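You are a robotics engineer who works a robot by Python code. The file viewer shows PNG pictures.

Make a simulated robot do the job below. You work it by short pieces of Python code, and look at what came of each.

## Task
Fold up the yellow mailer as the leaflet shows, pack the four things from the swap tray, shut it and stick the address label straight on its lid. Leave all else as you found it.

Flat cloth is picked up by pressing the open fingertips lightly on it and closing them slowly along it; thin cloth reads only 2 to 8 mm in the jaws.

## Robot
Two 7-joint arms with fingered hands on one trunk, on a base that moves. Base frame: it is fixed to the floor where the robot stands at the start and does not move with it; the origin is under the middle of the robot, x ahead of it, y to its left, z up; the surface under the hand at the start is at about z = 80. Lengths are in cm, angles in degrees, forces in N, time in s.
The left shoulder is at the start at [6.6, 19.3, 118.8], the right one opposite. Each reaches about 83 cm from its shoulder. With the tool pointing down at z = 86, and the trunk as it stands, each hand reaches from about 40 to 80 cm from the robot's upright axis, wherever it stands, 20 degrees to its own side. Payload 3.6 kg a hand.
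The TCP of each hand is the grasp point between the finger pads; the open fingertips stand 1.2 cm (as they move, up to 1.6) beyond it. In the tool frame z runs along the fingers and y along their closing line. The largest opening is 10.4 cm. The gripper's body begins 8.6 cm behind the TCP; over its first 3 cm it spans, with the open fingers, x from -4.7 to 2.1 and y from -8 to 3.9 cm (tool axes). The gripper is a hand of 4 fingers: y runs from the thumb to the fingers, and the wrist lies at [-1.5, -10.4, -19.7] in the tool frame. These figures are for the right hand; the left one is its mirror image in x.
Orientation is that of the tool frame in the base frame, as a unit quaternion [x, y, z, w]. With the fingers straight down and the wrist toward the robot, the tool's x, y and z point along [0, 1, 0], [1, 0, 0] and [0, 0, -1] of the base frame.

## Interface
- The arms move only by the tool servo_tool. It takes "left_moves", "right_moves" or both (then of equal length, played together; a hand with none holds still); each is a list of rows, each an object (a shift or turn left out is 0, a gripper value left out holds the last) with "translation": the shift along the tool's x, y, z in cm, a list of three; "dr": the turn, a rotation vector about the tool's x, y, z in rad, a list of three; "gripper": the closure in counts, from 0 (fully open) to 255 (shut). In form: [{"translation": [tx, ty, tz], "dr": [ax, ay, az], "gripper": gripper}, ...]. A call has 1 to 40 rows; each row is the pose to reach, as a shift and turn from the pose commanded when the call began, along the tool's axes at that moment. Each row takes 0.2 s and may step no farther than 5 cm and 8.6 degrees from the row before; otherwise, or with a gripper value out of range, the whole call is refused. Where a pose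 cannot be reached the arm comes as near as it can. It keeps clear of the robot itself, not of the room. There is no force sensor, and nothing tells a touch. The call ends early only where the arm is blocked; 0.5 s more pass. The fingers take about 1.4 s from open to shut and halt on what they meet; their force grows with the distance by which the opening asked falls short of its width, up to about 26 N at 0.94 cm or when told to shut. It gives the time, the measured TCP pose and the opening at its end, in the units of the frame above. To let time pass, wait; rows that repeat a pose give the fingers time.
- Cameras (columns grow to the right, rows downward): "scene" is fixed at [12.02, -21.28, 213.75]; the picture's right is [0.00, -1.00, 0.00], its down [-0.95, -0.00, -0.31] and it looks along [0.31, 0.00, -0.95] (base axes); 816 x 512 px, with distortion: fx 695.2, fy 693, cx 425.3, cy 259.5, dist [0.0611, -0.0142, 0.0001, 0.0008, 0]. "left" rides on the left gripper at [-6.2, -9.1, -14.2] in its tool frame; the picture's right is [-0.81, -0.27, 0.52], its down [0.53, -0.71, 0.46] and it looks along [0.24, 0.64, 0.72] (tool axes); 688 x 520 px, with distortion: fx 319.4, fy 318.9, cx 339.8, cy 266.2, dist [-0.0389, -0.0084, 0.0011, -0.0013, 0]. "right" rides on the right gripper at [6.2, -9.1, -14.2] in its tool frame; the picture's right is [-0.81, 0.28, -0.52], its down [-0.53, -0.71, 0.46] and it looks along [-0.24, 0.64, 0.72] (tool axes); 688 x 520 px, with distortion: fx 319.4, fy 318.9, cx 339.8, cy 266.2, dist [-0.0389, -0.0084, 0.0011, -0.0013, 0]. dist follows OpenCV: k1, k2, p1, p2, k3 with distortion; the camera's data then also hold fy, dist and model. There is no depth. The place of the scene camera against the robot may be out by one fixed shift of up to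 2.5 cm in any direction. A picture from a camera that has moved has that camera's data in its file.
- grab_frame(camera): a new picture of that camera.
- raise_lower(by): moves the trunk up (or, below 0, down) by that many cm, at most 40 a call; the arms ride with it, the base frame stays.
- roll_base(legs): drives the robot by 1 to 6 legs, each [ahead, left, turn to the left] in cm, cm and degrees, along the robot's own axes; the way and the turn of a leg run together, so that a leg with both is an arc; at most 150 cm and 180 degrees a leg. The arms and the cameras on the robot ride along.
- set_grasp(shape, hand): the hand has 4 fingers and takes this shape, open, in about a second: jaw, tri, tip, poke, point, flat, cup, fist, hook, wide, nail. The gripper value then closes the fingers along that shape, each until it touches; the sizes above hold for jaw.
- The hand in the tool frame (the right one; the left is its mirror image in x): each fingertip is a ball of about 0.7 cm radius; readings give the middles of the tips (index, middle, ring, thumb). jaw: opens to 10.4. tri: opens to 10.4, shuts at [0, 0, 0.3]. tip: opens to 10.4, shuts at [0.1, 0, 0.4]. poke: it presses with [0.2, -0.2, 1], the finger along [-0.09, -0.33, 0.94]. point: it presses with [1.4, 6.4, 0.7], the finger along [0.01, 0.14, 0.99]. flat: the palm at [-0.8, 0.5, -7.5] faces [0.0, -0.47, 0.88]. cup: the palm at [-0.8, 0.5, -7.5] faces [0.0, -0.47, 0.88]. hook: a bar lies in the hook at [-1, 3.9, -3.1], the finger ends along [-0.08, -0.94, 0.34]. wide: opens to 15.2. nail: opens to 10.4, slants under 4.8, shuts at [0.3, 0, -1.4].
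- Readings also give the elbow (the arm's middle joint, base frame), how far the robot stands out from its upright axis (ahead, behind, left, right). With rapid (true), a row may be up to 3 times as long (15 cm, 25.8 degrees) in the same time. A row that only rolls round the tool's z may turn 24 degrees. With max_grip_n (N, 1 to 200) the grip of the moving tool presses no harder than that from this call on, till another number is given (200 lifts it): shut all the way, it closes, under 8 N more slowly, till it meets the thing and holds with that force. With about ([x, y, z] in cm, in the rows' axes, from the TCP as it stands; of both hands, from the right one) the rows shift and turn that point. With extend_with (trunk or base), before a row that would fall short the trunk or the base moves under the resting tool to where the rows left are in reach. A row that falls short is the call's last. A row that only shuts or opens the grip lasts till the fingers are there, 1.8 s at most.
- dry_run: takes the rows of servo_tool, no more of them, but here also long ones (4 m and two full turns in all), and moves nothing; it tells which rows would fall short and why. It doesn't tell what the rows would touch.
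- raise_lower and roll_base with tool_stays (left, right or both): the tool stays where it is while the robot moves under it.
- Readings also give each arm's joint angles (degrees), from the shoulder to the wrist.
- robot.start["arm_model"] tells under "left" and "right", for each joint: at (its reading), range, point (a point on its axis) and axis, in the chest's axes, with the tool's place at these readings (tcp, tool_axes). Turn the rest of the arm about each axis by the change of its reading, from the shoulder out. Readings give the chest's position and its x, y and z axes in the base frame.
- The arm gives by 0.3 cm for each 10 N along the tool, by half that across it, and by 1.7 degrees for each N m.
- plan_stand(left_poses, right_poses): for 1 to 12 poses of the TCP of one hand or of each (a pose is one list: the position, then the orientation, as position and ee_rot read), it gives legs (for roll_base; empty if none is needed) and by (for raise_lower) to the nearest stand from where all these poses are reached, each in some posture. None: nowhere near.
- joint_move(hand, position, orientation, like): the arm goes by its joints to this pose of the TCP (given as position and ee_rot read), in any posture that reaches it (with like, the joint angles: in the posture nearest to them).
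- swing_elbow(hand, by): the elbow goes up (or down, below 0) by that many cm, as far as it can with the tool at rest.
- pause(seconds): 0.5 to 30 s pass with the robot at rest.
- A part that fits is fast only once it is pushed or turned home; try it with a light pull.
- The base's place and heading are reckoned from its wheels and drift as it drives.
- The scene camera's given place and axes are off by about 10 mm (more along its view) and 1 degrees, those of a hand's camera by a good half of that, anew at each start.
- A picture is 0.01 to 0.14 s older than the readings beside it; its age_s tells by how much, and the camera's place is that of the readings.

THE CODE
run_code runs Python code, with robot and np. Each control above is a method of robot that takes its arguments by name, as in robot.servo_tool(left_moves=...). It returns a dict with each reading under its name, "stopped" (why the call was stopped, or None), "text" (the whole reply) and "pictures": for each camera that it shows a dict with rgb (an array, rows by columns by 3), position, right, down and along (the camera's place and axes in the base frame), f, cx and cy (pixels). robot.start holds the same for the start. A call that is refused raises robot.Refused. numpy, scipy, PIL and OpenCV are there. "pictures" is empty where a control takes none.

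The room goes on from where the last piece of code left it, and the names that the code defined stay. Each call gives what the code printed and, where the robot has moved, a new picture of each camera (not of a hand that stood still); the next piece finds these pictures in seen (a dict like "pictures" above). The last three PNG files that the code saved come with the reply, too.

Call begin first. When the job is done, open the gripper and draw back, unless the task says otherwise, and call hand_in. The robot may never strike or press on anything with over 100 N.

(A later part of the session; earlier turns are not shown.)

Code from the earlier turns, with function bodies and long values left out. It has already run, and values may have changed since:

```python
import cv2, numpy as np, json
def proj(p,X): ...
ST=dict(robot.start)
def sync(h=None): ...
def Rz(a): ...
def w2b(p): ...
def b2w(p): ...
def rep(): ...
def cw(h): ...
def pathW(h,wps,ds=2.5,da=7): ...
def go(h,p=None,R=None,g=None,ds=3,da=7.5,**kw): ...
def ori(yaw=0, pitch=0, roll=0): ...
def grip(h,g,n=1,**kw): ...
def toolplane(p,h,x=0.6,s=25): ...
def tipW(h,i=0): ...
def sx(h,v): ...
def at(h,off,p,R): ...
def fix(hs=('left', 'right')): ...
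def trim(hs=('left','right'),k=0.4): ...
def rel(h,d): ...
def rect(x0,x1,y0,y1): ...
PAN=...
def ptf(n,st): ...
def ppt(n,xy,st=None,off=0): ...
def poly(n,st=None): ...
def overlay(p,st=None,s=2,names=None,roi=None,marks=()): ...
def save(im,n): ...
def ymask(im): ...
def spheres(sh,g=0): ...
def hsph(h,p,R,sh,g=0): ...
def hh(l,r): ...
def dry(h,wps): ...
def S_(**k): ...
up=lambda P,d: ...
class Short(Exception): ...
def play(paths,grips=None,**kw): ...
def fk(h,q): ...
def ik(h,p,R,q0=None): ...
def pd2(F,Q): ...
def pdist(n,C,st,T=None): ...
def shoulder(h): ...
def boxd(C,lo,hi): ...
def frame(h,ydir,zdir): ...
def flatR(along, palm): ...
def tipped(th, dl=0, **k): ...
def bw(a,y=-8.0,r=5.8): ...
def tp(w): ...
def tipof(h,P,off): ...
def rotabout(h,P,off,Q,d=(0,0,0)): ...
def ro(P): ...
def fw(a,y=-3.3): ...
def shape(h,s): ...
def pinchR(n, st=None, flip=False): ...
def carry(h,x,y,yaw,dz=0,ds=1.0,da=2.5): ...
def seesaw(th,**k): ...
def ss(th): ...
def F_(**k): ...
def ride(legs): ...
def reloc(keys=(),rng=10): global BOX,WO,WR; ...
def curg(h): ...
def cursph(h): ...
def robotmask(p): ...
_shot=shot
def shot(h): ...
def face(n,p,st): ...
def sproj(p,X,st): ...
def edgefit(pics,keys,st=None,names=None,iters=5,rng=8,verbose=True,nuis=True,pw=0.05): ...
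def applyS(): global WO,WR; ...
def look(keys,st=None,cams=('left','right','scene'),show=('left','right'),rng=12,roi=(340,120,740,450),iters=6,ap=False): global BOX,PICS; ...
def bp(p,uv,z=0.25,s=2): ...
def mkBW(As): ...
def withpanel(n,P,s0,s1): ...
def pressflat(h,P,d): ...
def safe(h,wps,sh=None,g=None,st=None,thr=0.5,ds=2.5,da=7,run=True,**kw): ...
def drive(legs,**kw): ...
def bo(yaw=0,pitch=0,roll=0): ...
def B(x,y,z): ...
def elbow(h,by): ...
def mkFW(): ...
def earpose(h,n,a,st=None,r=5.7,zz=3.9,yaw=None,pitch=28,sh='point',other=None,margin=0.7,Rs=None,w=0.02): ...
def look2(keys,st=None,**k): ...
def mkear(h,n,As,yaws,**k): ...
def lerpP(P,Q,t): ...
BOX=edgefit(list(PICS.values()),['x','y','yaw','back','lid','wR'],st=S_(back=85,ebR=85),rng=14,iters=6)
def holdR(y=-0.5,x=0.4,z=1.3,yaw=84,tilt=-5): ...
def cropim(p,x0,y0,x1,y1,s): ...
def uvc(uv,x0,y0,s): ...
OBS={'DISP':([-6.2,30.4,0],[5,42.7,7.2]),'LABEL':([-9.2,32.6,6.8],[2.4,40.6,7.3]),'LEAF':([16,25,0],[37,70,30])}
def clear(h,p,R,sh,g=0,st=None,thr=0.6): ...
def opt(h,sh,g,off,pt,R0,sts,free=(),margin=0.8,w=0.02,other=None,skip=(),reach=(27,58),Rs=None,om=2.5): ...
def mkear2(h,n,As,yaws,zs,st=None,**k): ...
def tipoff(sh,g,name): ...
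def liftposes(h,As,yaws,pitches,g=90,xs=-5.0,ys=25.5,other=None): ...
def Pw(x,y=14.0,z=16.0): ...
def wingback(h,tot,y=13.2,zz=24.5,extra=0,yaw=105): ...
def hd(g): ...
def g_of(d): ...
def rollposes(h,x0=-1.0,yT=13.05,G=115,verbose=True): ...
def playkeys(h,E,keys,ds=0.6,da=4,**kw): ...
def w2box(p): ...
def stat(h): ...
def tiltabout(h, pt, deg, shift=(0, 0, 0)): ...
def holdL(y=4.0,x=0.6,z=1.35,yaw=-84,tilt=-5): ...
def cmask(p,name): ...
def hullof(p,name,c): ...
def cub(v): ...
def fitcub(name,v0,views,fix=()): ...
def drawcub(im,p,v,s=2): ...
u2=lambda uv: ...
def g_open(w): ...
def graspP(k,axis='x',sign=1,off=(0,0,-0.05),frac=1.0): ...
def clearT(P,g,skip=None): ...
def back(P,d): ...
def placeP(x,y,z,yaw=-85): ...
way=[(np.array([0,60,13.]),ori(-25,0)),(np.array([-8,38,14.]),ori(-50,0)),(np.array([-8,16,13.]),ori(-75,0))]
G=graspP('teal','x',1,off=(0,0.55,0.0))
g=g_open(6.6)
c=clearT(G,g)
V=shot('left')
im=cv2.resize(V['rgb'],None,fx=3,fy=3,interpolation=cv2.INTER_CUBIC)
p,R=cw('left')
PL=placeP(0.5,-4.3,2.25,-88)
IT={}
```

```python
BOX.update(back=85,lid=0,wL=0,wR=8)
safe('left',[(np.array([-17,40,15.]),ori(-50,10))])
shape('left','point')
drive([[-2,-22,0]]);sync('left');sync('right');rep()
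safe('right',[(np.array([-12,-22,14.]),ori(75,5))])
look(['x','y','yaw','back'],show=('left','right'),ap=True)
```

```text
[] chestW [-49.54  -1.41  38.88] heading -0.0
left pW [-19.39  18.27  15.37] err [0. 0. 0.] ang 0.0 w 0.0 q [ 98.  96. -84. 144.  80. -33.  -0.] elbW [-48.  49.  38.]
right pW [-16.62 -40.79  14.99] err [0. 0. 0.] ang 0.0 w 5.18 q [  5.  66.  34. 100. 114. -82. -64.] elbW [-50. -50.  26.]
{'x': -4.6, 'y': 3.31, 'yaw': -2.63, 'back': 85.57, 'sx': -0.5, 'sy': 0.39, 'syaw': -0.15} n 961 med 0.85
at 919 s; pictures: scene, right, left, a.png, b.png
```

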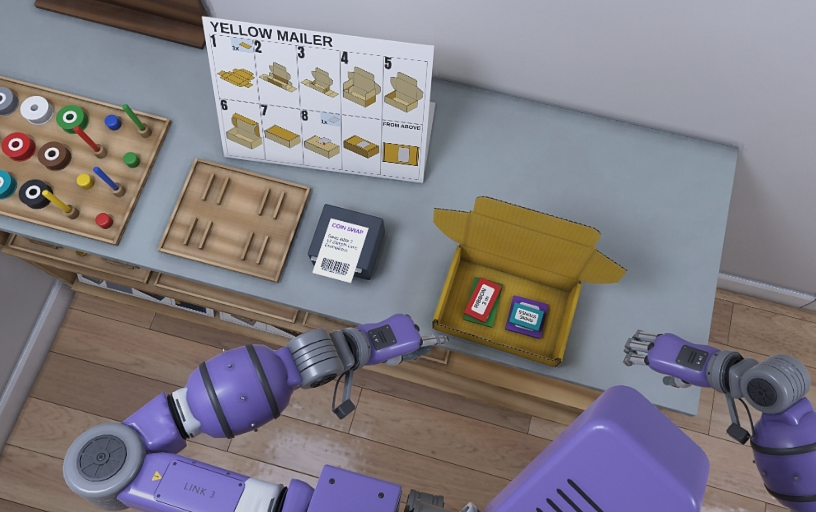

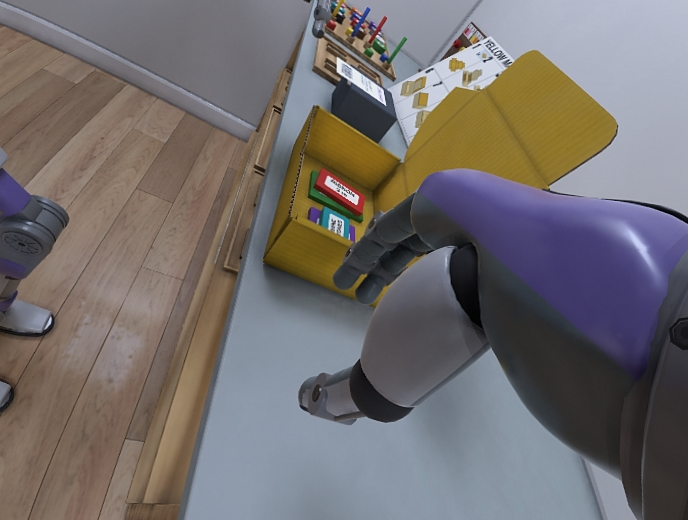

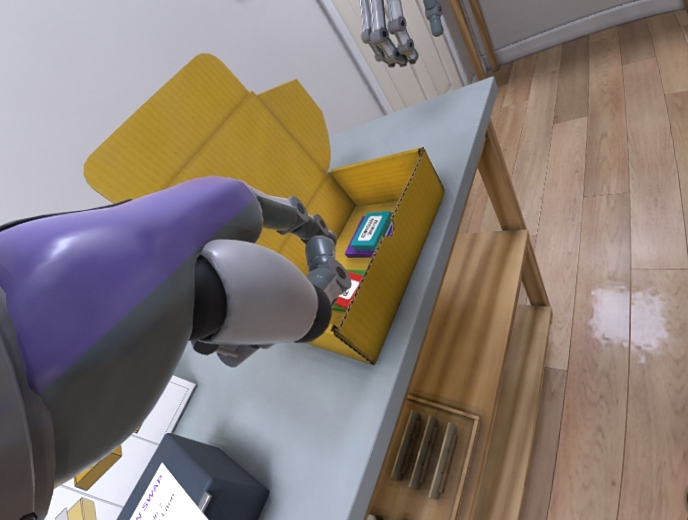

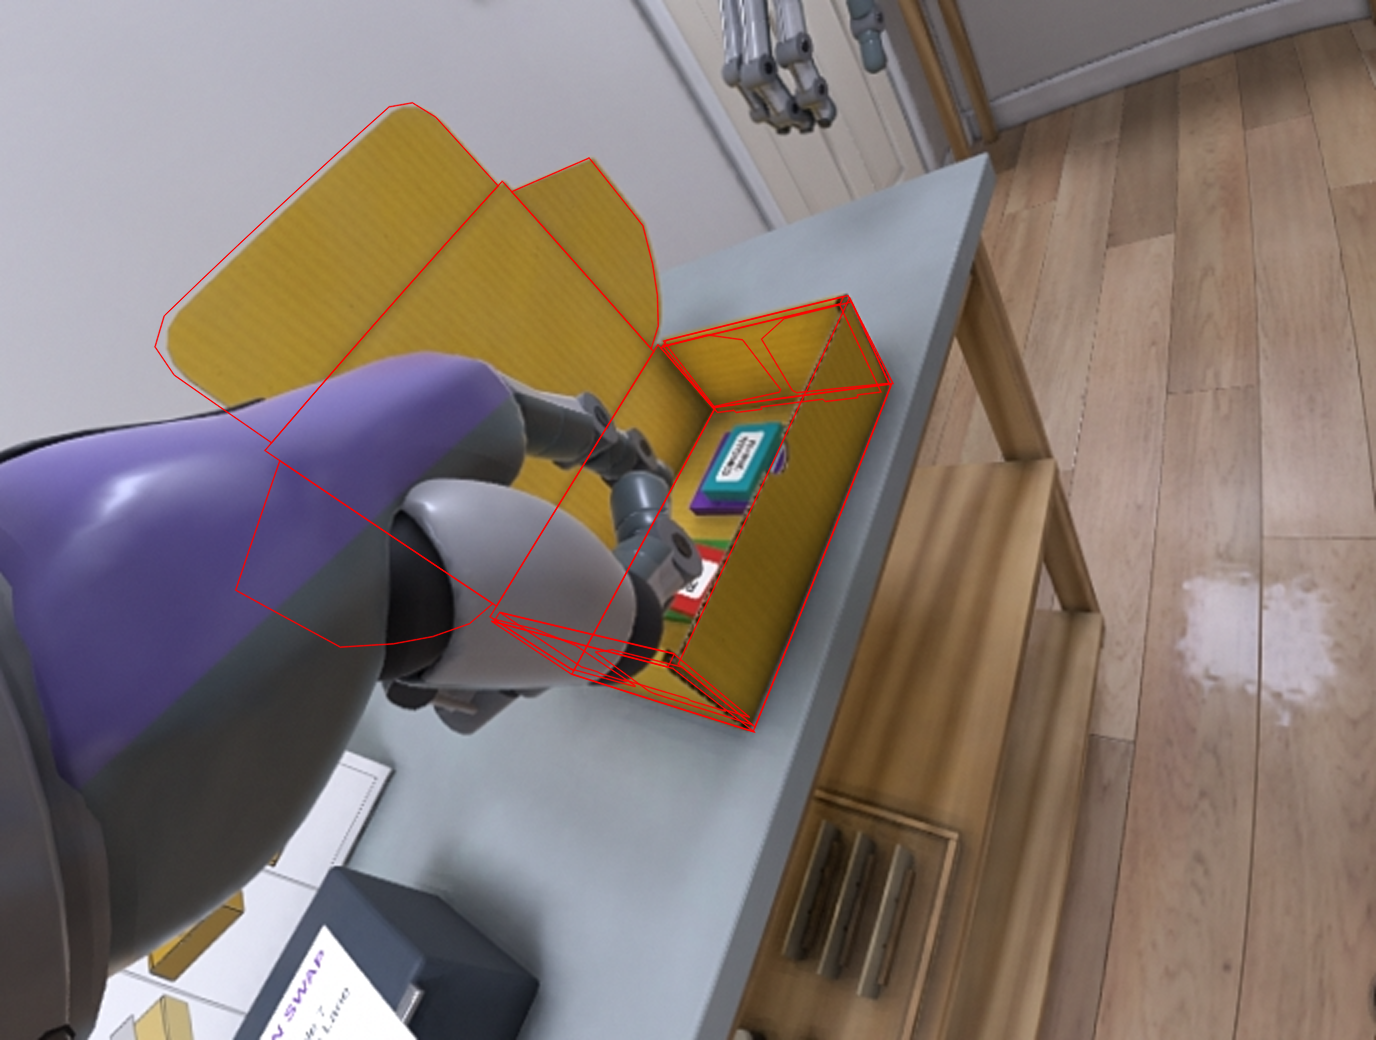

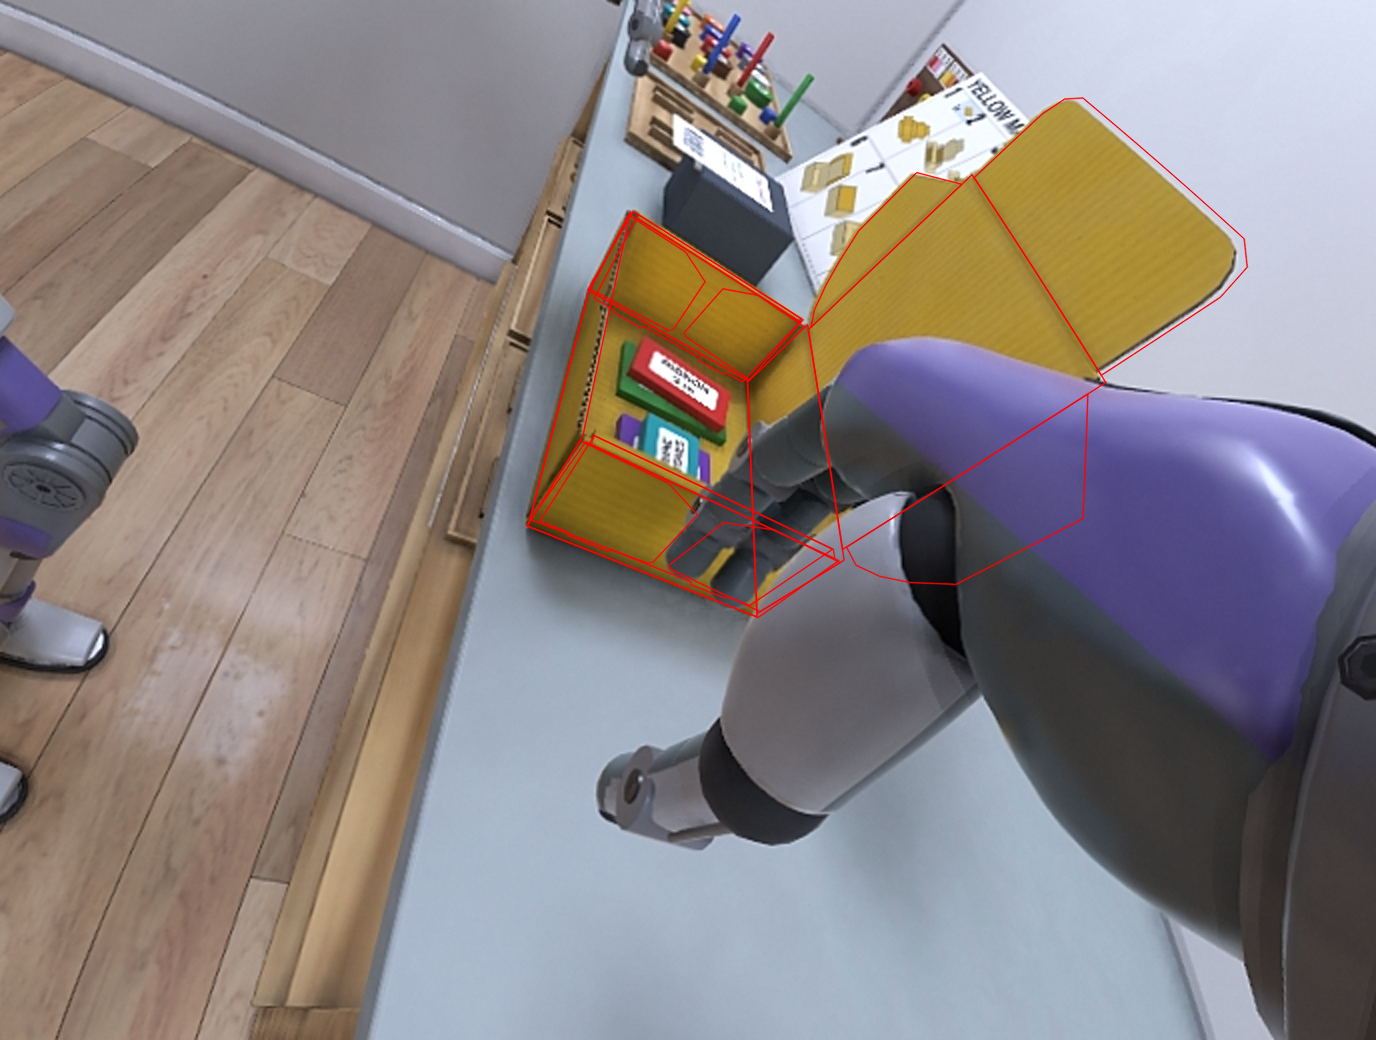

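```python
import time
rep()
look(['x','y','yaw','back'],show=('left','right','scene'))
print(BOX)
print(PAN)
print(OBS)
```

```text
left pW [-19.85  18.73  15.37] err [-0.    0.01  0.  ] ang 0.0 w 0.0 q [ 98.  96. -84. 144.  80. -33.  -0.] elbW [-49.  50.  38.]
right pW [-12.38 -21.67  14.03] err [ 0.1  -0.05  0.02] ang 0.1 w 5.18 q [ 56.  62. -23. 115.  97. -75. -40.] elbW [-39. -47.  25.]
{'x': -5.09, 'y': 3.71, 'yaw': -2.77, 'back': 85.56, 'sx': 0.0, 'sy': 0.0, 'syaw': -0.01} n 970 med 0.84
{'x': -5.09, 'y': 3.71, 'yaw': -2.77, 'front': 87.8, 'back': 85.56, 'wR': 8, 'z': 0, 'pitch': 0, 'lid': 0, 'roll': 0, 'sx': 0.0, 'sy': 0.0, 'syaw': -0.01, 'ebR': 90, 'wL': 0, 'efR': 90, 'efL': 90, 'ebL': 90, 'sideL': 90, 'spL': 90, 'inL': 90, 'sideR': 90, 'spR': 90, 'inR': 90}
{'base': (None, None, None, [(-7.65, -12.05), (7.65, -12.05), (7.65, 12.05), (-7.65, 12.05)]), 'front': ('base', (-7.65, 0), (0, 1), [(-14.9, -11.8), (-7.65, -11.8), (-7.65, 11.8), (-14.9, 11.8)]), 'back': ('base', (7.65, 0), (0, -1), [(7.65, -11.8), (14.9, -11.8), (14.9, 11.8), (7.65, 11.8)]), 'lid': ('back', (14.9, 0), (0, -1), [(14.9, -11.05), (29.9, -11.05), (29.9, 11.05), (14.9, 11.05)]), 'tuck': ('lid', (29.9, 0), (0, -1), [(29.9, -10.55), (34.8, -10.55), (36.1, -10), (36.7, -8.6), (36.7, 8.6), (36.1, 10), (34.8, 10.55), (29.9, 10.55)]), 'efL': ('front', (0, 11.8), (1, 0), [(-7.95, 11.8), (-7.95, 18.8), (-8.2, 19.05), (-13.1, 19.05), (-14.35, 16.6), (-14.6, 11.8)]), 'ebL': ('back', (0, 11.8), (1, 0), [(7.95, 11.8), (7.95, 18.8), (8.2, 19.05), (13.1, 19.05), (14.35, 16.6), (14.6, 11.8)]), 'sideL': ('base', (0, 12.05), (1, 0), [(-7.75, 12.05), (7.75, 12.05), (7.75, 19.3), (-7.75, 19.3)]), 'spL': ('sideL', (0, 19.3), (1, 0), [(-7.45, 19.3), (7.45, 19.3), (7.45, 19.95), (-7.45, 19.95)]), 'inL': ('spL', (0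, 19.95), (1, 0), [(-7.4, 19.95), (-7.1, 27.2), (-5.4, 27.2), (-5.3, 27.45), (-2.8, 27.45), (-2.7, 27.2), (2.7, 27.2), (2.8, 27.45), (5.3, 27.45), (5.4, 27.2), (7.1, 27.2), (7.4, 19.95)]), 'wL': ('lid', (0, 11.05), (1, 0), [(15.2, 11.05), (15.8, 12.8), (17.3, 14.5), (19, 15.9), (21.3, 17.35), (27, 17.35), (29.1, 11.05)]), 'efR': ('front', (0, -11.8), (-1, 0), [(-7.95, -11.8), (-7.95, -18.8), (-8.2, -19.05), (-13.1, -19.05), (-14.35, -16.6), (-14.6, -11.8)]), 'ebR': ('back', (0, -11.8), (-1, 0), [(7.95, -11.8), (7.95, -18.8), (8.2, -19.05), (13.1, -19.05), (14.35, -16.6), (14.6, -11.8)]), 'sideR': ('base', (0, -12.05), (-1, 0), [(-7.75, -12.05), (7.75, -12.05), (7.75, -19.3), (-7.75, -19.3)]), 'spR': ('sideR', (0, -19.3), (-1, 0), [(-7.45, -19.3), (7.45, -19.3), (7.45, -19.95), (-7.45, -19.95)]), 'inR': ('spR', (0, -19.95), (-1, 0), [(-7.4, -19.95), (-7.1, -27.2), (-5.4, -27.2), (-5.3, -27.45), (-2.8, -27.45), (-2.7, -27.2), (2.7, -27.2), (2.8, -27.45), (5.3, -27.45), (5.4, -27.2), (7.1, -27.2), (7.4, -19.95)]), 'wR': ('lid', (0, -11.05), (-1, 0), [(15.2, -11.05), (15.8, -12.8), (17.3, -14.5), (19, -15.9), (21.3, -17.35), (27, -17.35), (29.1, -11.05)])}
{'DISP': ([-6.2, 30.4, 0], [5, 42.7, 7.2]), 'LABEL': ([-9.2, 32.6, 6.8], [2.4, 40.6, 7.3]), 'LEAF': ([14, 25, 0], [37, 45, 30]), 'PEGS': ([-12, 81, 0], [17, 130, 12]), 'LEAF2': ([11.3, 45, 0], [37, 69, 8]), 'LEAF3': ([13.5, 45, 8], [37, 69, 30])}
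at 919 s; pictures: a.png, b.png, c.png
```

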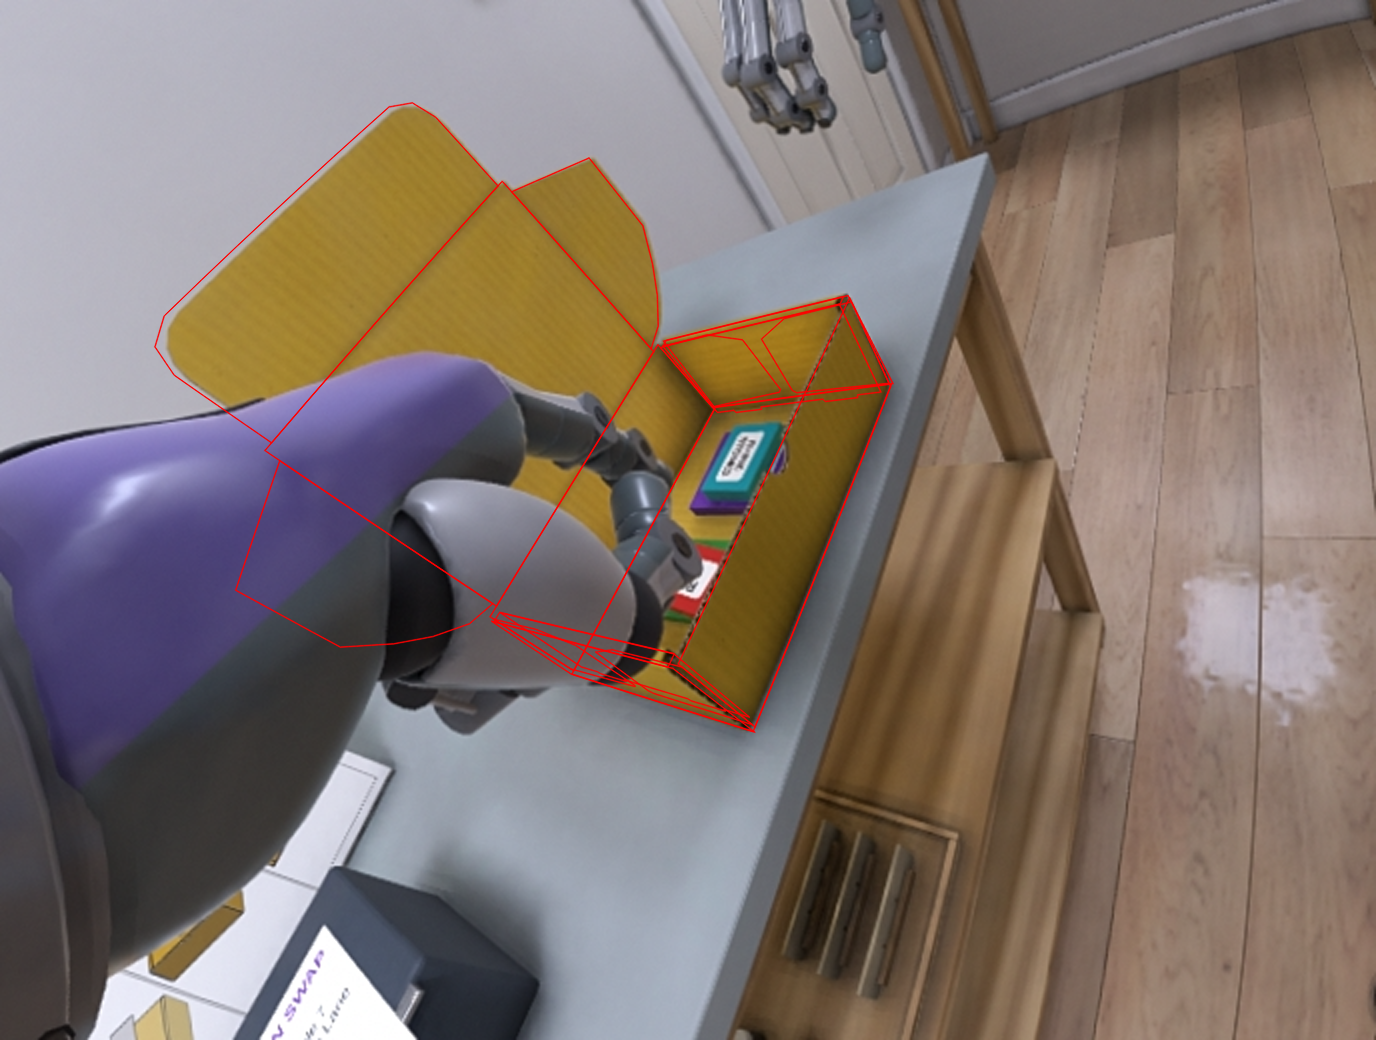

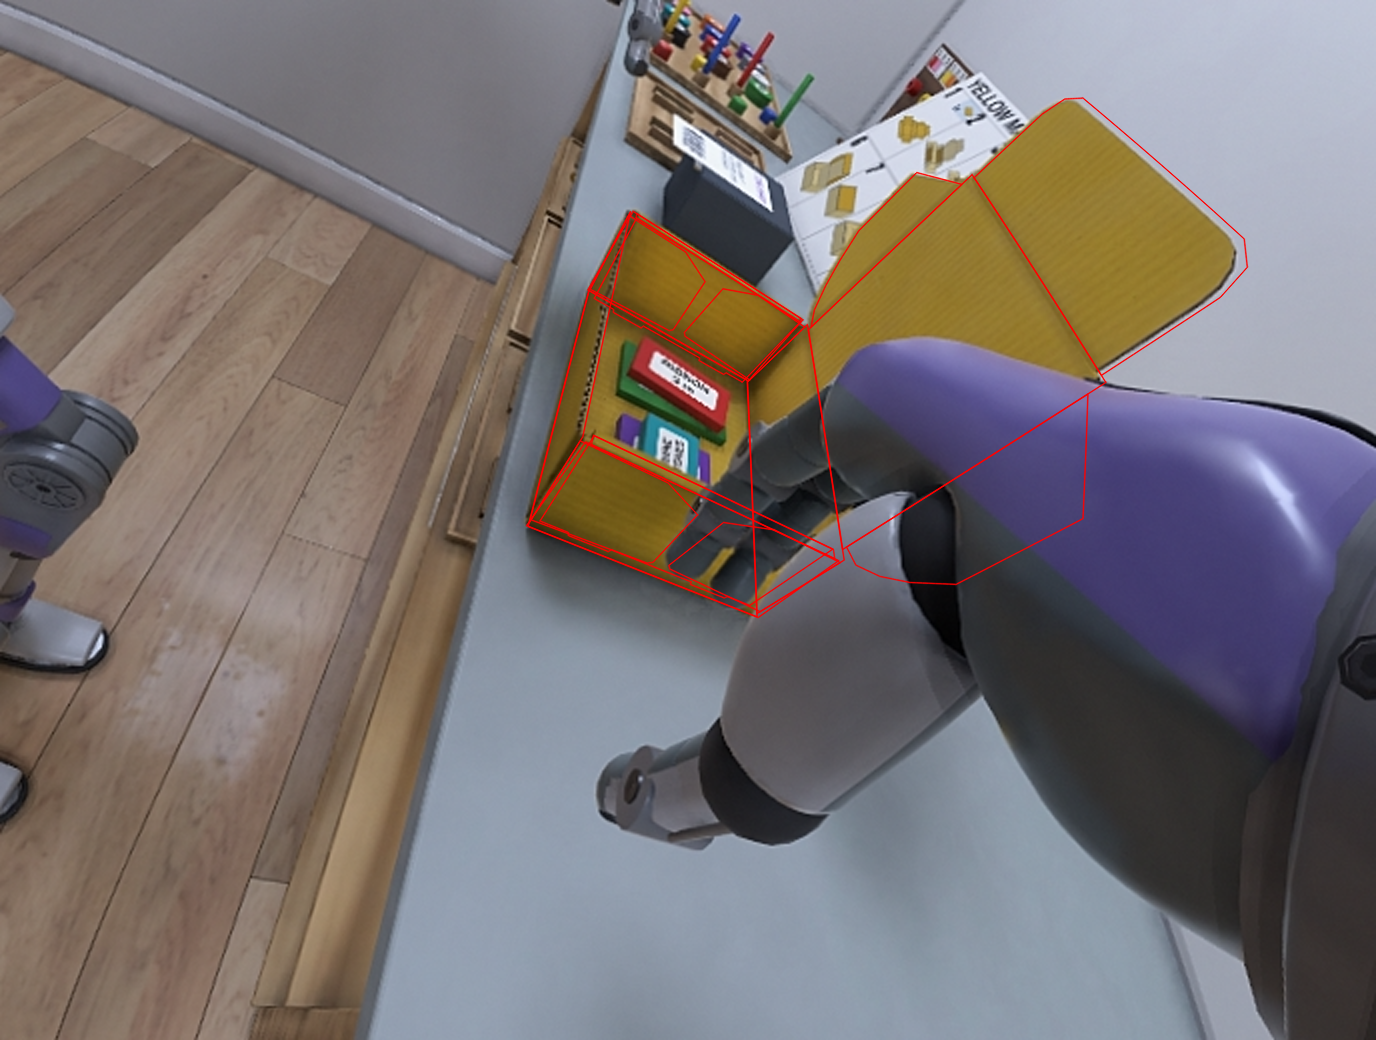

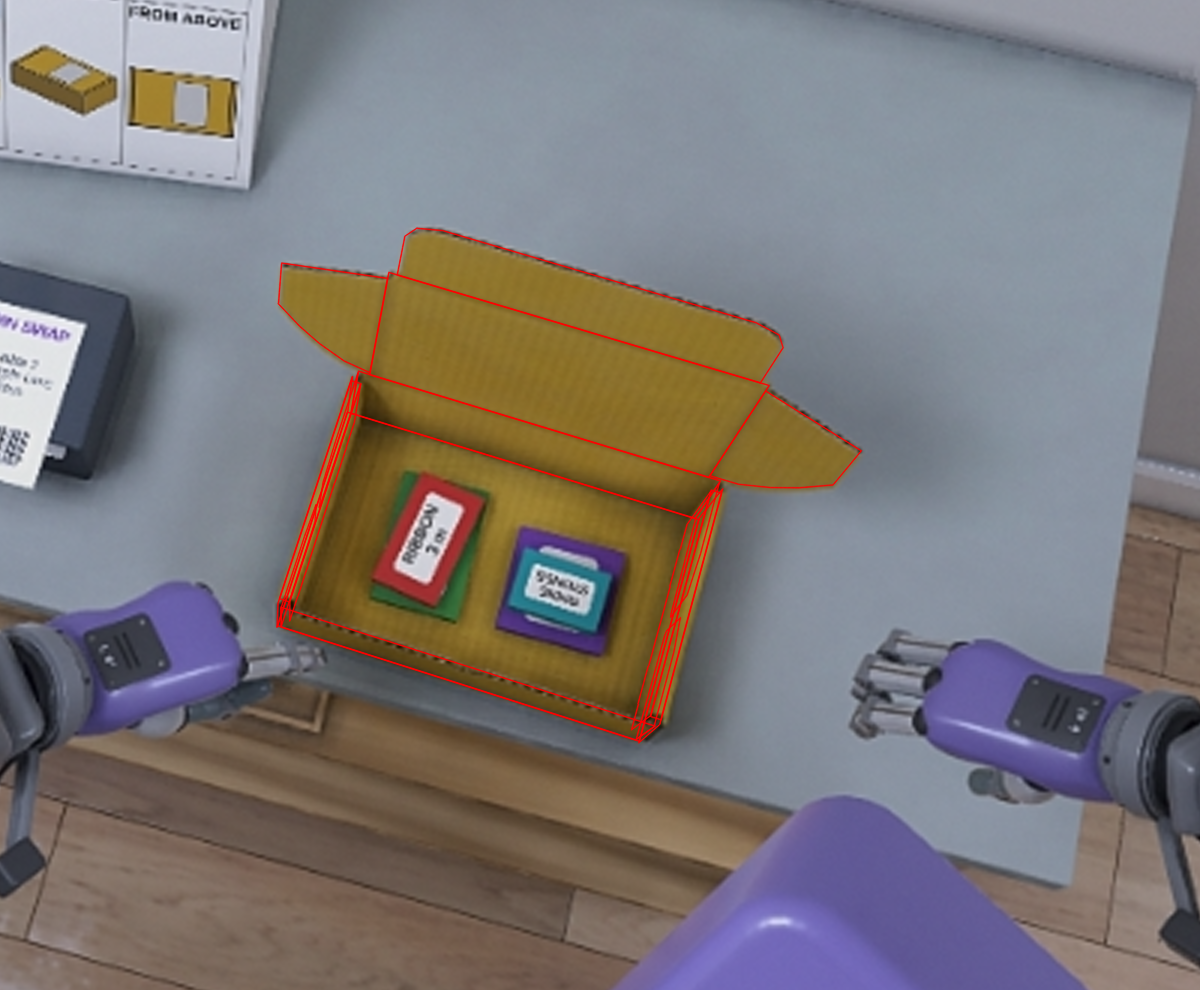

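```python
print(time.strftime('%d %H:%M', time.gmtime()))
GR=(B(-1.0,-11.7,4.0),bo(90,0))
safe('right',[up(GR,7.5),GR],thr=0.3)
grip('right',255,max_grip_n=15)
stat('right');print(ST['right_gripper_width'])
carry('right',-4.8,-3.5,0)
stat('right')
look(['x','y','yaw','back'],show=('left','scene'))
```

```text
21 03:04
UNSAFE right [(21, ['lid:palm 0.1']), (22, ['lid:palm -0.3', 'tuck:palm 0.0']), (23, ['lid:palm -0.8', 'tuck:palm -0.5'])] ... (34, ['ebR:thbT 0.2', 'sideR:thbT -0.0', 'spR:thb 0.2'])
Traceback (most recent call last):
  File "code154", line 3, in <module>
    safe('right',[up(GR,7.5),GR],thr=0.3)
    ~~~~^^^^^^^^^^^^^^^^^^^^^^^^^^^^^^^^^
  File "code57", line 11, in safe
    if bad: print('UNSAFE',h,bad[:3],'...',bad[-1]);raise Short()
                                                    ^^^^^^^^^^^^^
Short
at 919 s; pictures: none, as the robot has not moved
```

```python
print(GR, up(GR,7.5), cw('right'))
for i,(p,R) in enumerate(pathW('right',[up(GR,7.5),GR],1.0,4)): print(i,np.round(b2w(p),1))
```

```text
(array([-6.65, -7.93,  4.  ]), array([[-1.  ,  0.05,  0.  ],
       [ 0.05,  1.  ,  0.  ],
       [ 0.  ,  0.  , -1.  ]])) (array([ 0.85, -0.43, 11.5 ]), array([[-1.  ,  0.05,  0.  ],
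       [ 0.05,  1.  ,  0.  ],
       [ 0.  ,  0.  , -1.  ]])) (array([-12.49, -21.61,  14.01]), array([[-0.97,  0.26,  0.02],
       [ 0.26,  0.96,  0.08],
       [ 0.  ,  0.09, -1.  ]]))
0 [-12.  -20.8  13.9]
1 [-11.5 -20.   13.8]
2 [-10.9 -19.2  13.7]
3 [-10.4 -18.4  13.6]
4 [ -9.9 -17.5  13.5]
5 [ -9.4 -16.7  13.4]
6 [ -8.9 -15.9  13.3]
7 [ -8.4 -15.1  13.2]
8 [ -7.9 -14.3  13.1]
9 [ -7.4 -13.5  13. ]
10 [ -6.8 -12.7  12.9]
11 [ -6.3 -11.8  12.9]
12 [ -5.8 -11.   12.8]
13 [ -5.3 -10.2  12.7]
14 [-4.8 -9.4 12.6]
15 [-4.3 -8.6 12.5]
16 [-3.8 -7.8 12.4]
17 [-3.3 -6.9 12.3]
18 [-2.7 -6.1 12.2]
19 [-2.2 -5.3 12.1]
20 [-1.7 -4.5 12. ]
21 [-1.2 -3.7 11.9]
22 [-0.7 -2.9 11.8]
23 [-0.2 -2.1 11.7]
24 [ 0.3 -1.2 11.6]
25 [ 0.8 -0.4 11.5]
26 [ 0.3 -1.  10.9]
27 [-0.3 -1.6 10.3]
28 [-0.9 -2.2  9.8]
29 [-1.5 -2.7  9.2]
30 [-2.  -3.3  8.6]
31 [-2.6 -3.9  8. ]
32 [-3.2 -4.5  7.5]
33 [-3.8 -5.   6.9]
34 [-4.3 -5.6  6.3]
35 [-4.9 -6.2  5.7]
36 [-5.5 -6.8  5.2]
37 [-6.1 -7.4  4.6]
38 [-6.7 -7.9  4. ]
at 919 s; pictures: none, as the robot has not moved
```

```python
upz=lambda P,d:(P[0]+np.array([0,0,d],float),P[1])
GR=(B(-1.0,-11.7,4.0),bo(90,0))
safe('right',[upz(GR,7.5),GR],thr=0.3)
grip('right',255,max_grip_n=15)
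stat('right');print(ST['right_gripper_width'])
carry('right',-4.8,-3.5,0)
stat('right')
look(['x','y','yaw','back'],show=('left','scene'))
```

```text
w  errbox [ 0.02 -0.01  0.01] rot [ 0.1 -0.  -0. ] idx [ -1.55 -10.88   3.61] mid [  0.26 -10.85   3.66] thb [ -0.99 -12.89   3.64]
0.33
w  errbox [-0.15  0.16  0.16] rot [ 0.2 -0.1  0.1] idx [ -1.71 -10.68   3.62] mid [  0.09 -10.67   3.82] thb [ -1.22 -12.5    3.85]
{'x': -3.95, 'y': -3.51, 'yaw': -4.5, 'back': 85.55, 'sx': -0.02, 'sy': 0.06, 'syaw': 0.32} n 837 med 0.67
at 926 s; pictures: scene, right, a.png, b.png
```

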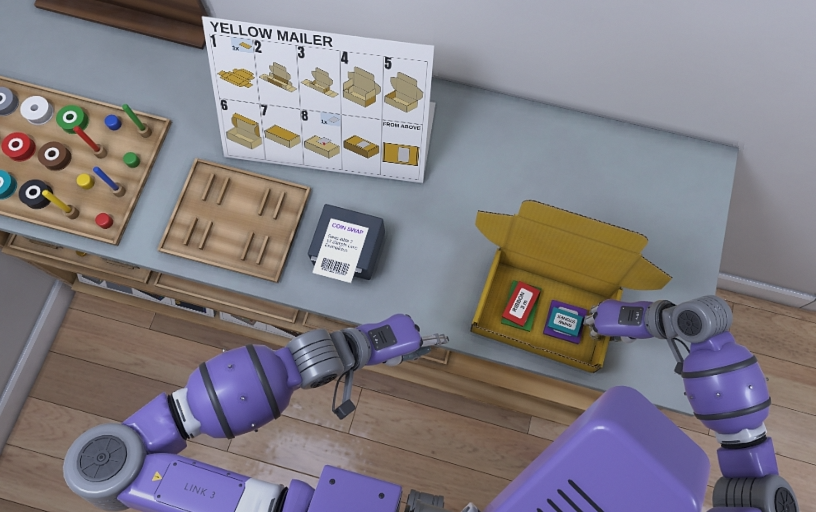

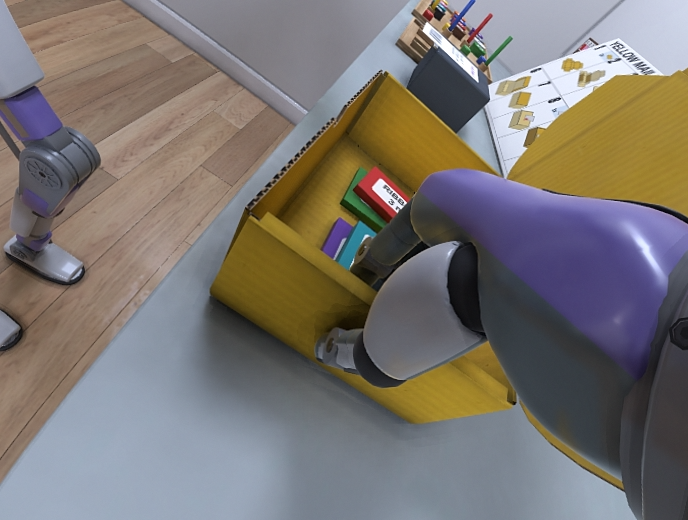

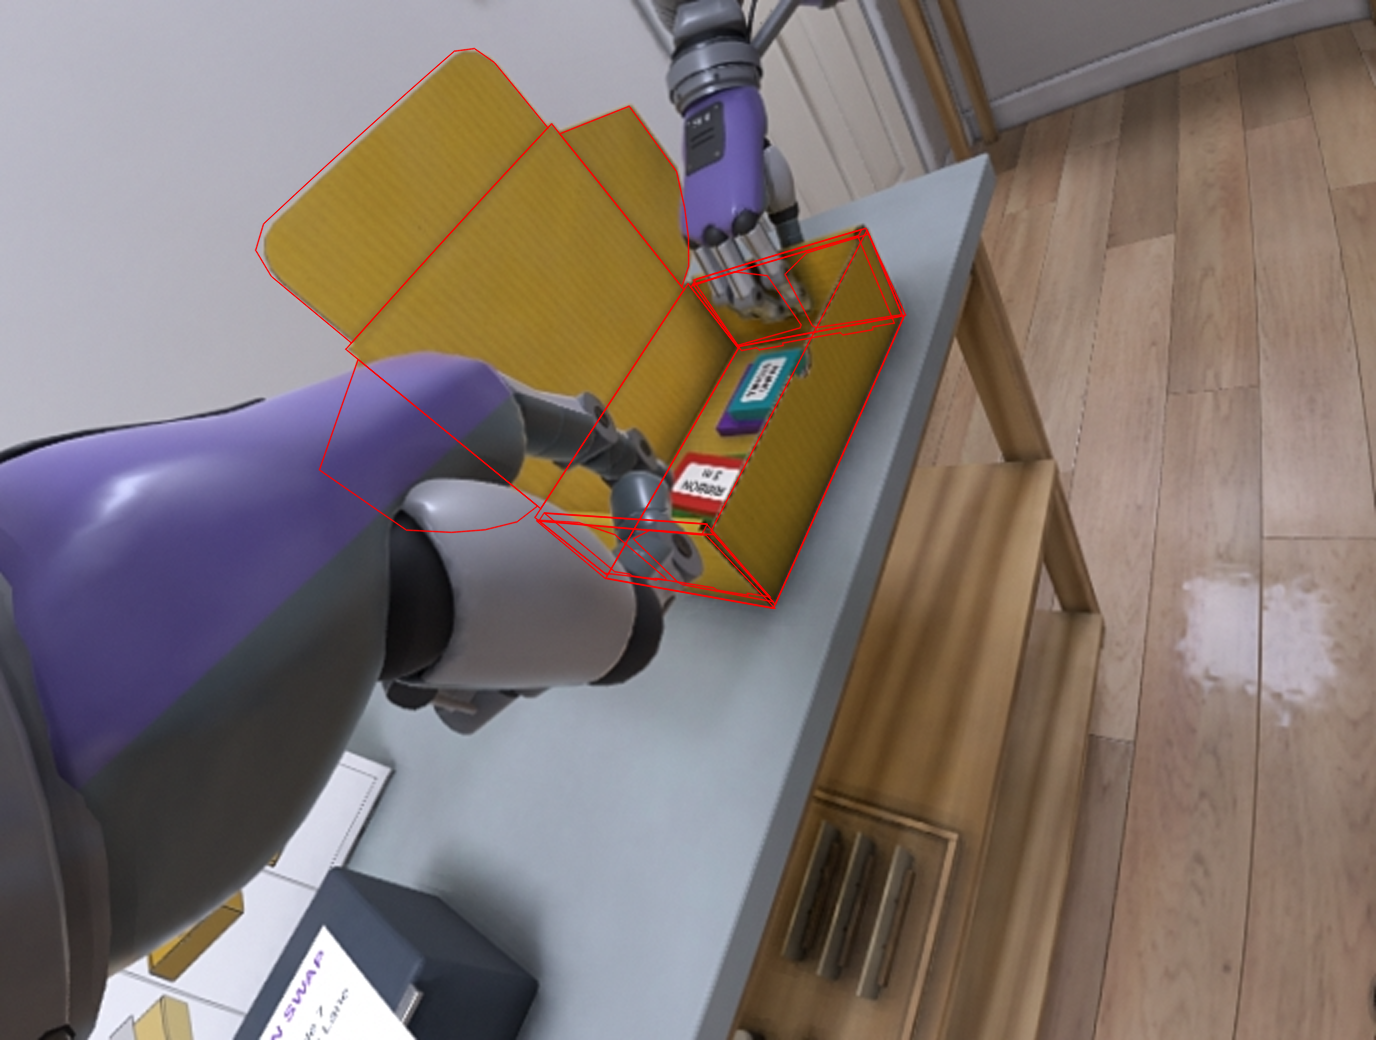

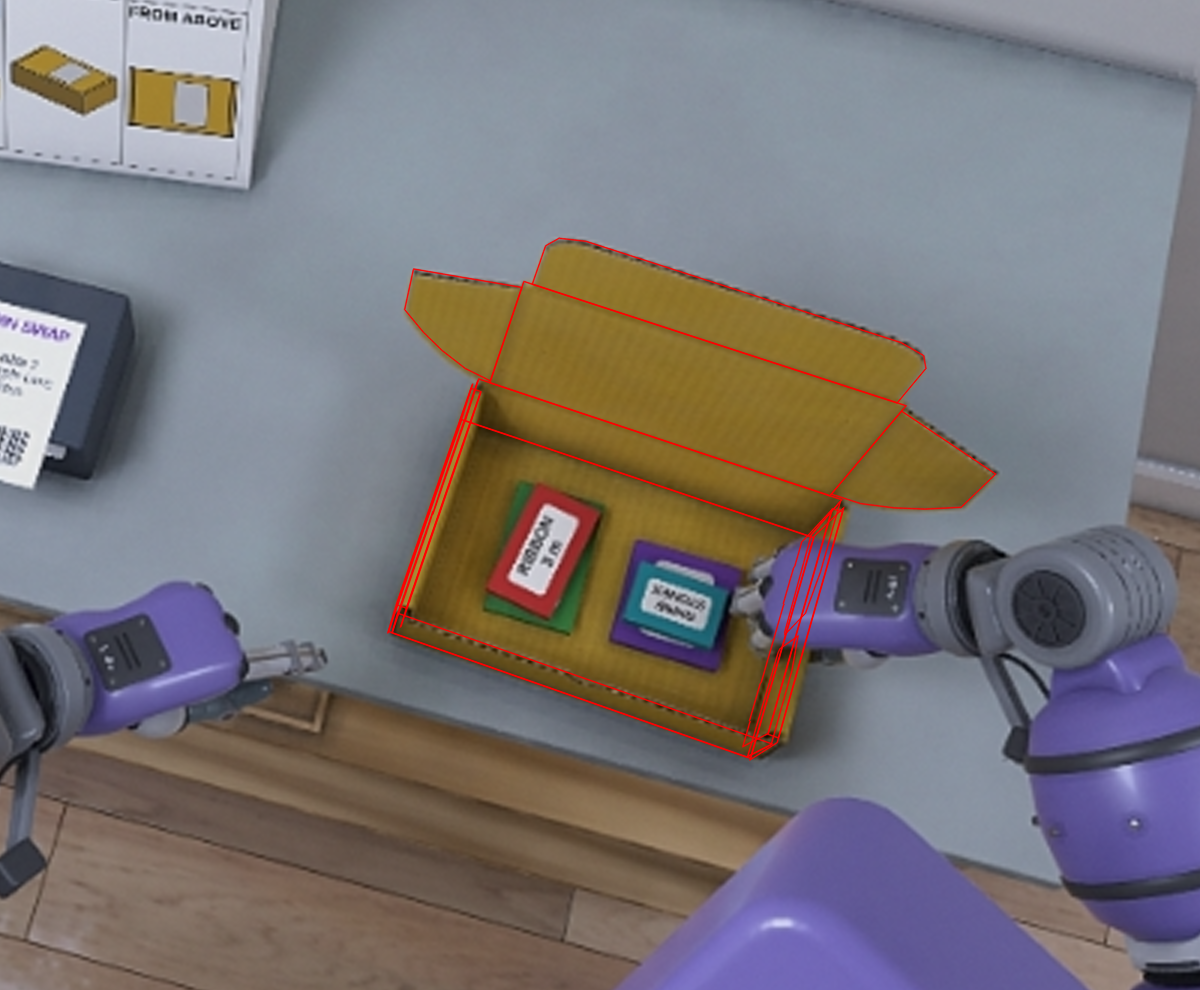

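```python
grip('right',140,n=2,max_grip_n=200)
p,R=cw('right')
go('right',p+[0,0,7],R,ds=2)
safe('right',[(np.array([-11,-27,14.]),ori(75,5))])
look(['x','y','yaw','back','sideL','sideR'],show=('right','scene'))
BOX.update(sideL=90,sideR=90)
```

```text
{'x': -3.97, 'y': -3.65, 'yaw': -4.31, 'back': 85.56, 'sideL': 91.01, 'sideR': 87.13, 'sx': -0.01, 'sy': 0.06, 'syaw': -0.02} n 1006 med 0.68
at 931 s; pictures: scene, right, a.png, b.png
```

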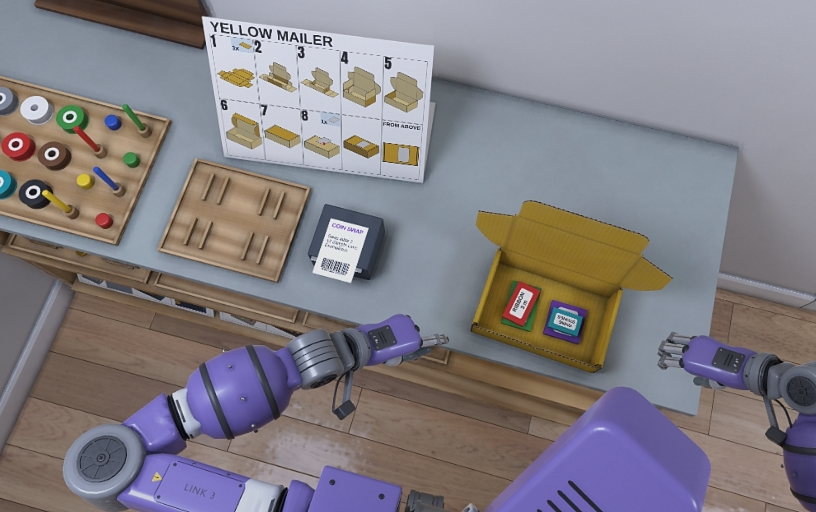

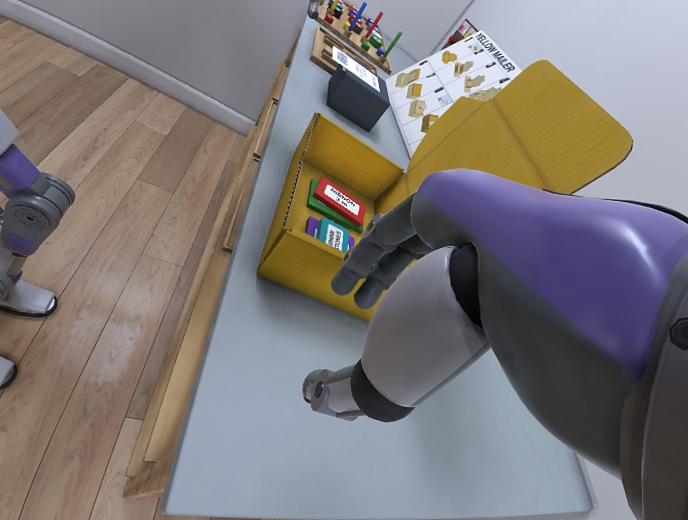

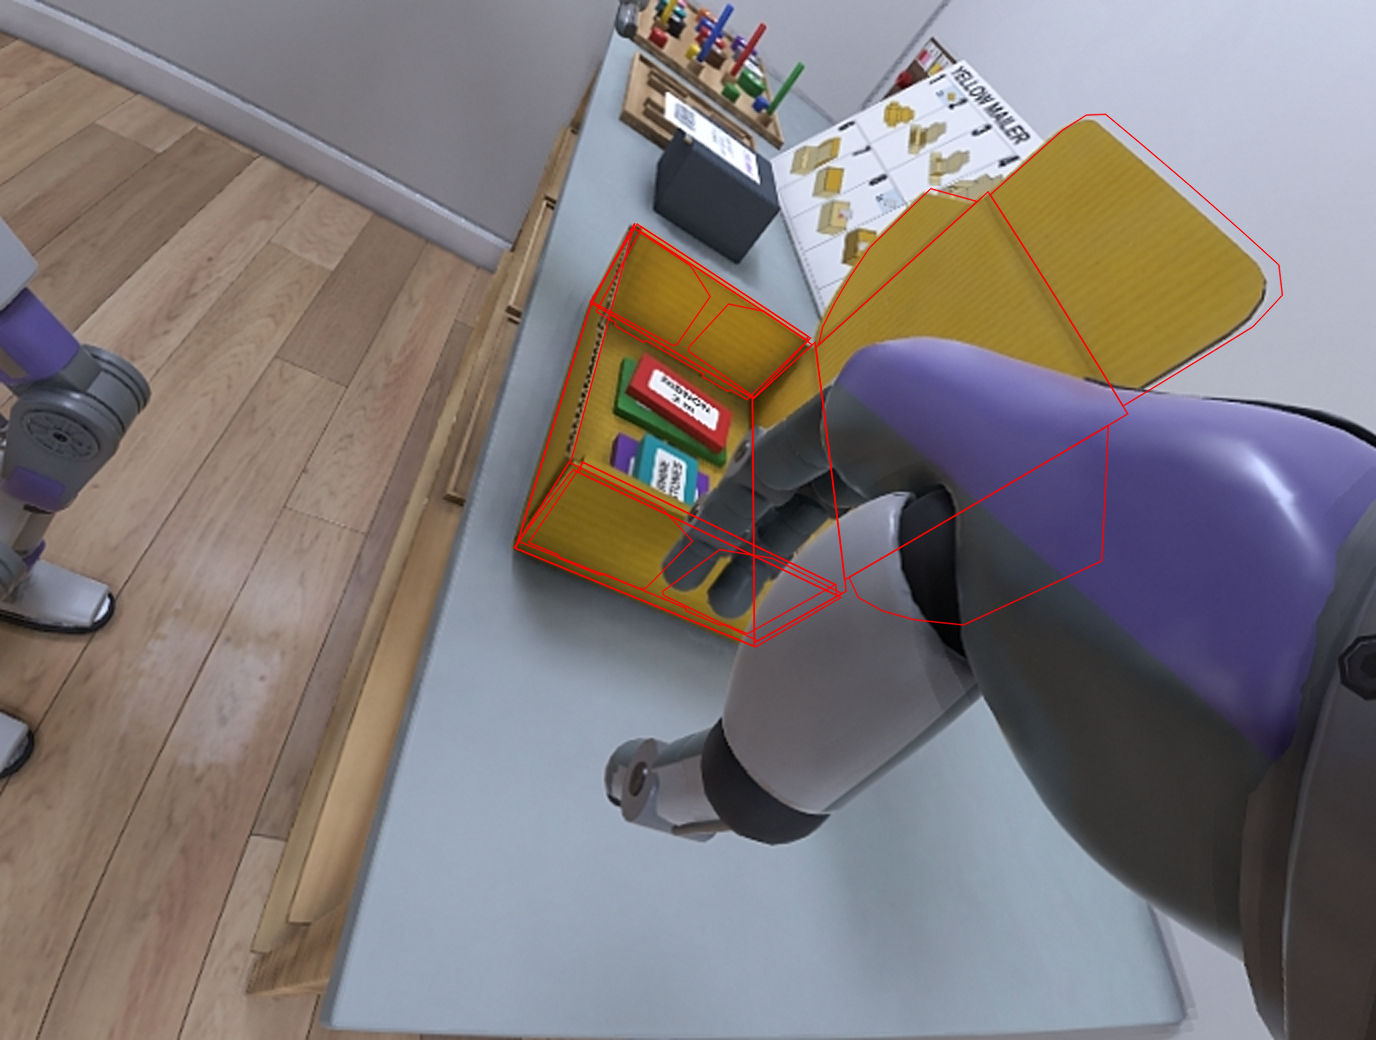

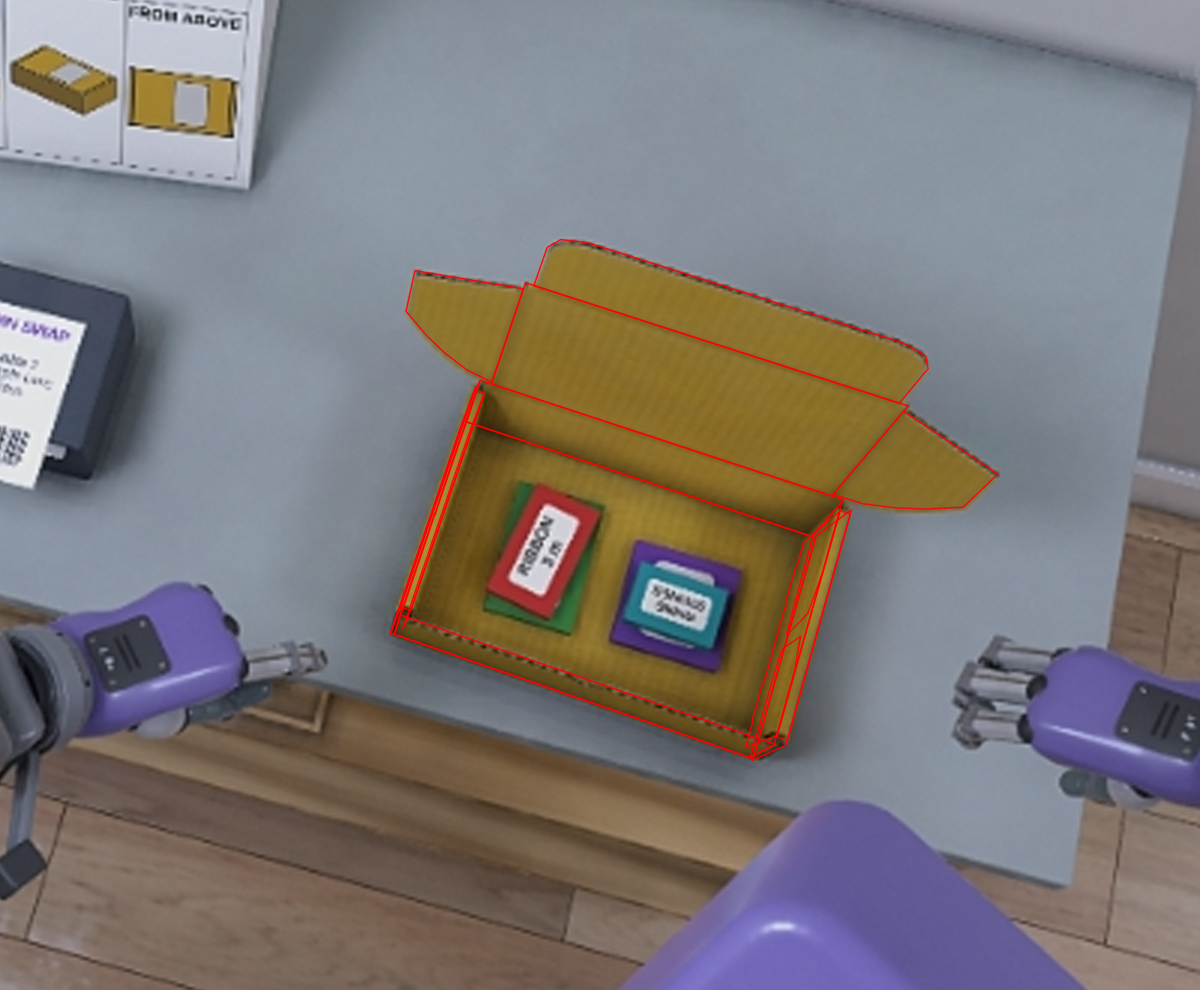

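```python
def orthoB(p,z,x0=-10,x1=10,y0=-14,y1=14,s=35,grid=True):
    xs=np.arange(x1,x0,-1/s);ys=np.arange(y1,y0,-1/s)
    X,Y=np.meshgrid(xs,ys,indexing='ij');P=np.c_[X.ravel(),Y.ravel(),np.full(X.size,z)]@Rz(BOX['yaw']).T+[BOX['x'],BOX['y'],0]
    uv=proj(p,w2b(P)).reshape(len(xs),len(ys),2).astype('f4')
    im=cv2.remap(p['rgb'],uv[...,0],uv[...,1],cv2.INTER_CUBIC)
    if grid:
        for x in range(int(np.ceil(x0)),int(x1)+1):
            for y in range(int(np.ceil(y0)),int(y1)+1):
                cv2.circle(im,(int((y1-y)*s),int((x1-x)*s)),3 if (x%5==0 and y%5==0) else 1,(255,255,255) if (x or y) else (255,0,0),-1)
    return im
save(orthoB(_shot('scene'),1.2),'a')
for yaw,x,y in [(60,0.5,-4.4),(65,0,-4.6),(70,-0.5,-4.7)]:
    P=holdR(y,x,0.8,yaw,-5)
    n,C,r=hsph('right',*P,'jaw',30)
    print(yaw,[(k,np.round(w2box(c),1)) for k,c in zip(n,C) if k.endswith('T')])
    print(clear('right',*P,'jaw',30,S_(tuck=108,back=83,lid=5),thr=2.5))
```

```text
60 [('idxT', array([2.6, 0.4, 0.6])), ('midT', array([ 4.1, -0.4,  0.8])), ('ringT', array([ 5.6, -1.3,  0.9])), ('thbT', array([-2.1, -8.9,  0.3]))]
['base:thbT -0.7', 'back:ringT 1.4', 'efR:thbT 2.1', 'sideR:thbT 2.3', 'inR:thbT 1.6', 'table:thbT -0.4']
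65 [('idxT', array([1.7, 0.4, 0.6])), ('midT', array([ 3.2, -0.3,  0.7])), ('ringT', array([ 4.8, -1. ,  0.9])), ('thbT', array([-2.2, -9.4,  0.3]))]
['base:thbT -0.6', 'back:ringT 2.1', 'efR:thbT 1.6', 'sideR:thbT 1.9', 'spR:thb 2.4', 'inR:thbT 1.2', 'table:thbT -0.4']
70 [('idxT', array([0.8, 0.4, 0.6])), ('midT', array([ 2.3, -0.2,  0.7])), ('ringT', array([ 3.9, -0.7,  0.8])), ('thbT', array([-2.3, -9.6,  0.4]))]
['base:thbT -0.6', 'efR:thbT 1.4', 'sideR:thbT 1.6', 'spR:thb 2.2', 'inR:thbT 0.9', 'table:thbT -0.3']
at 931 s; pictures: a.png
```

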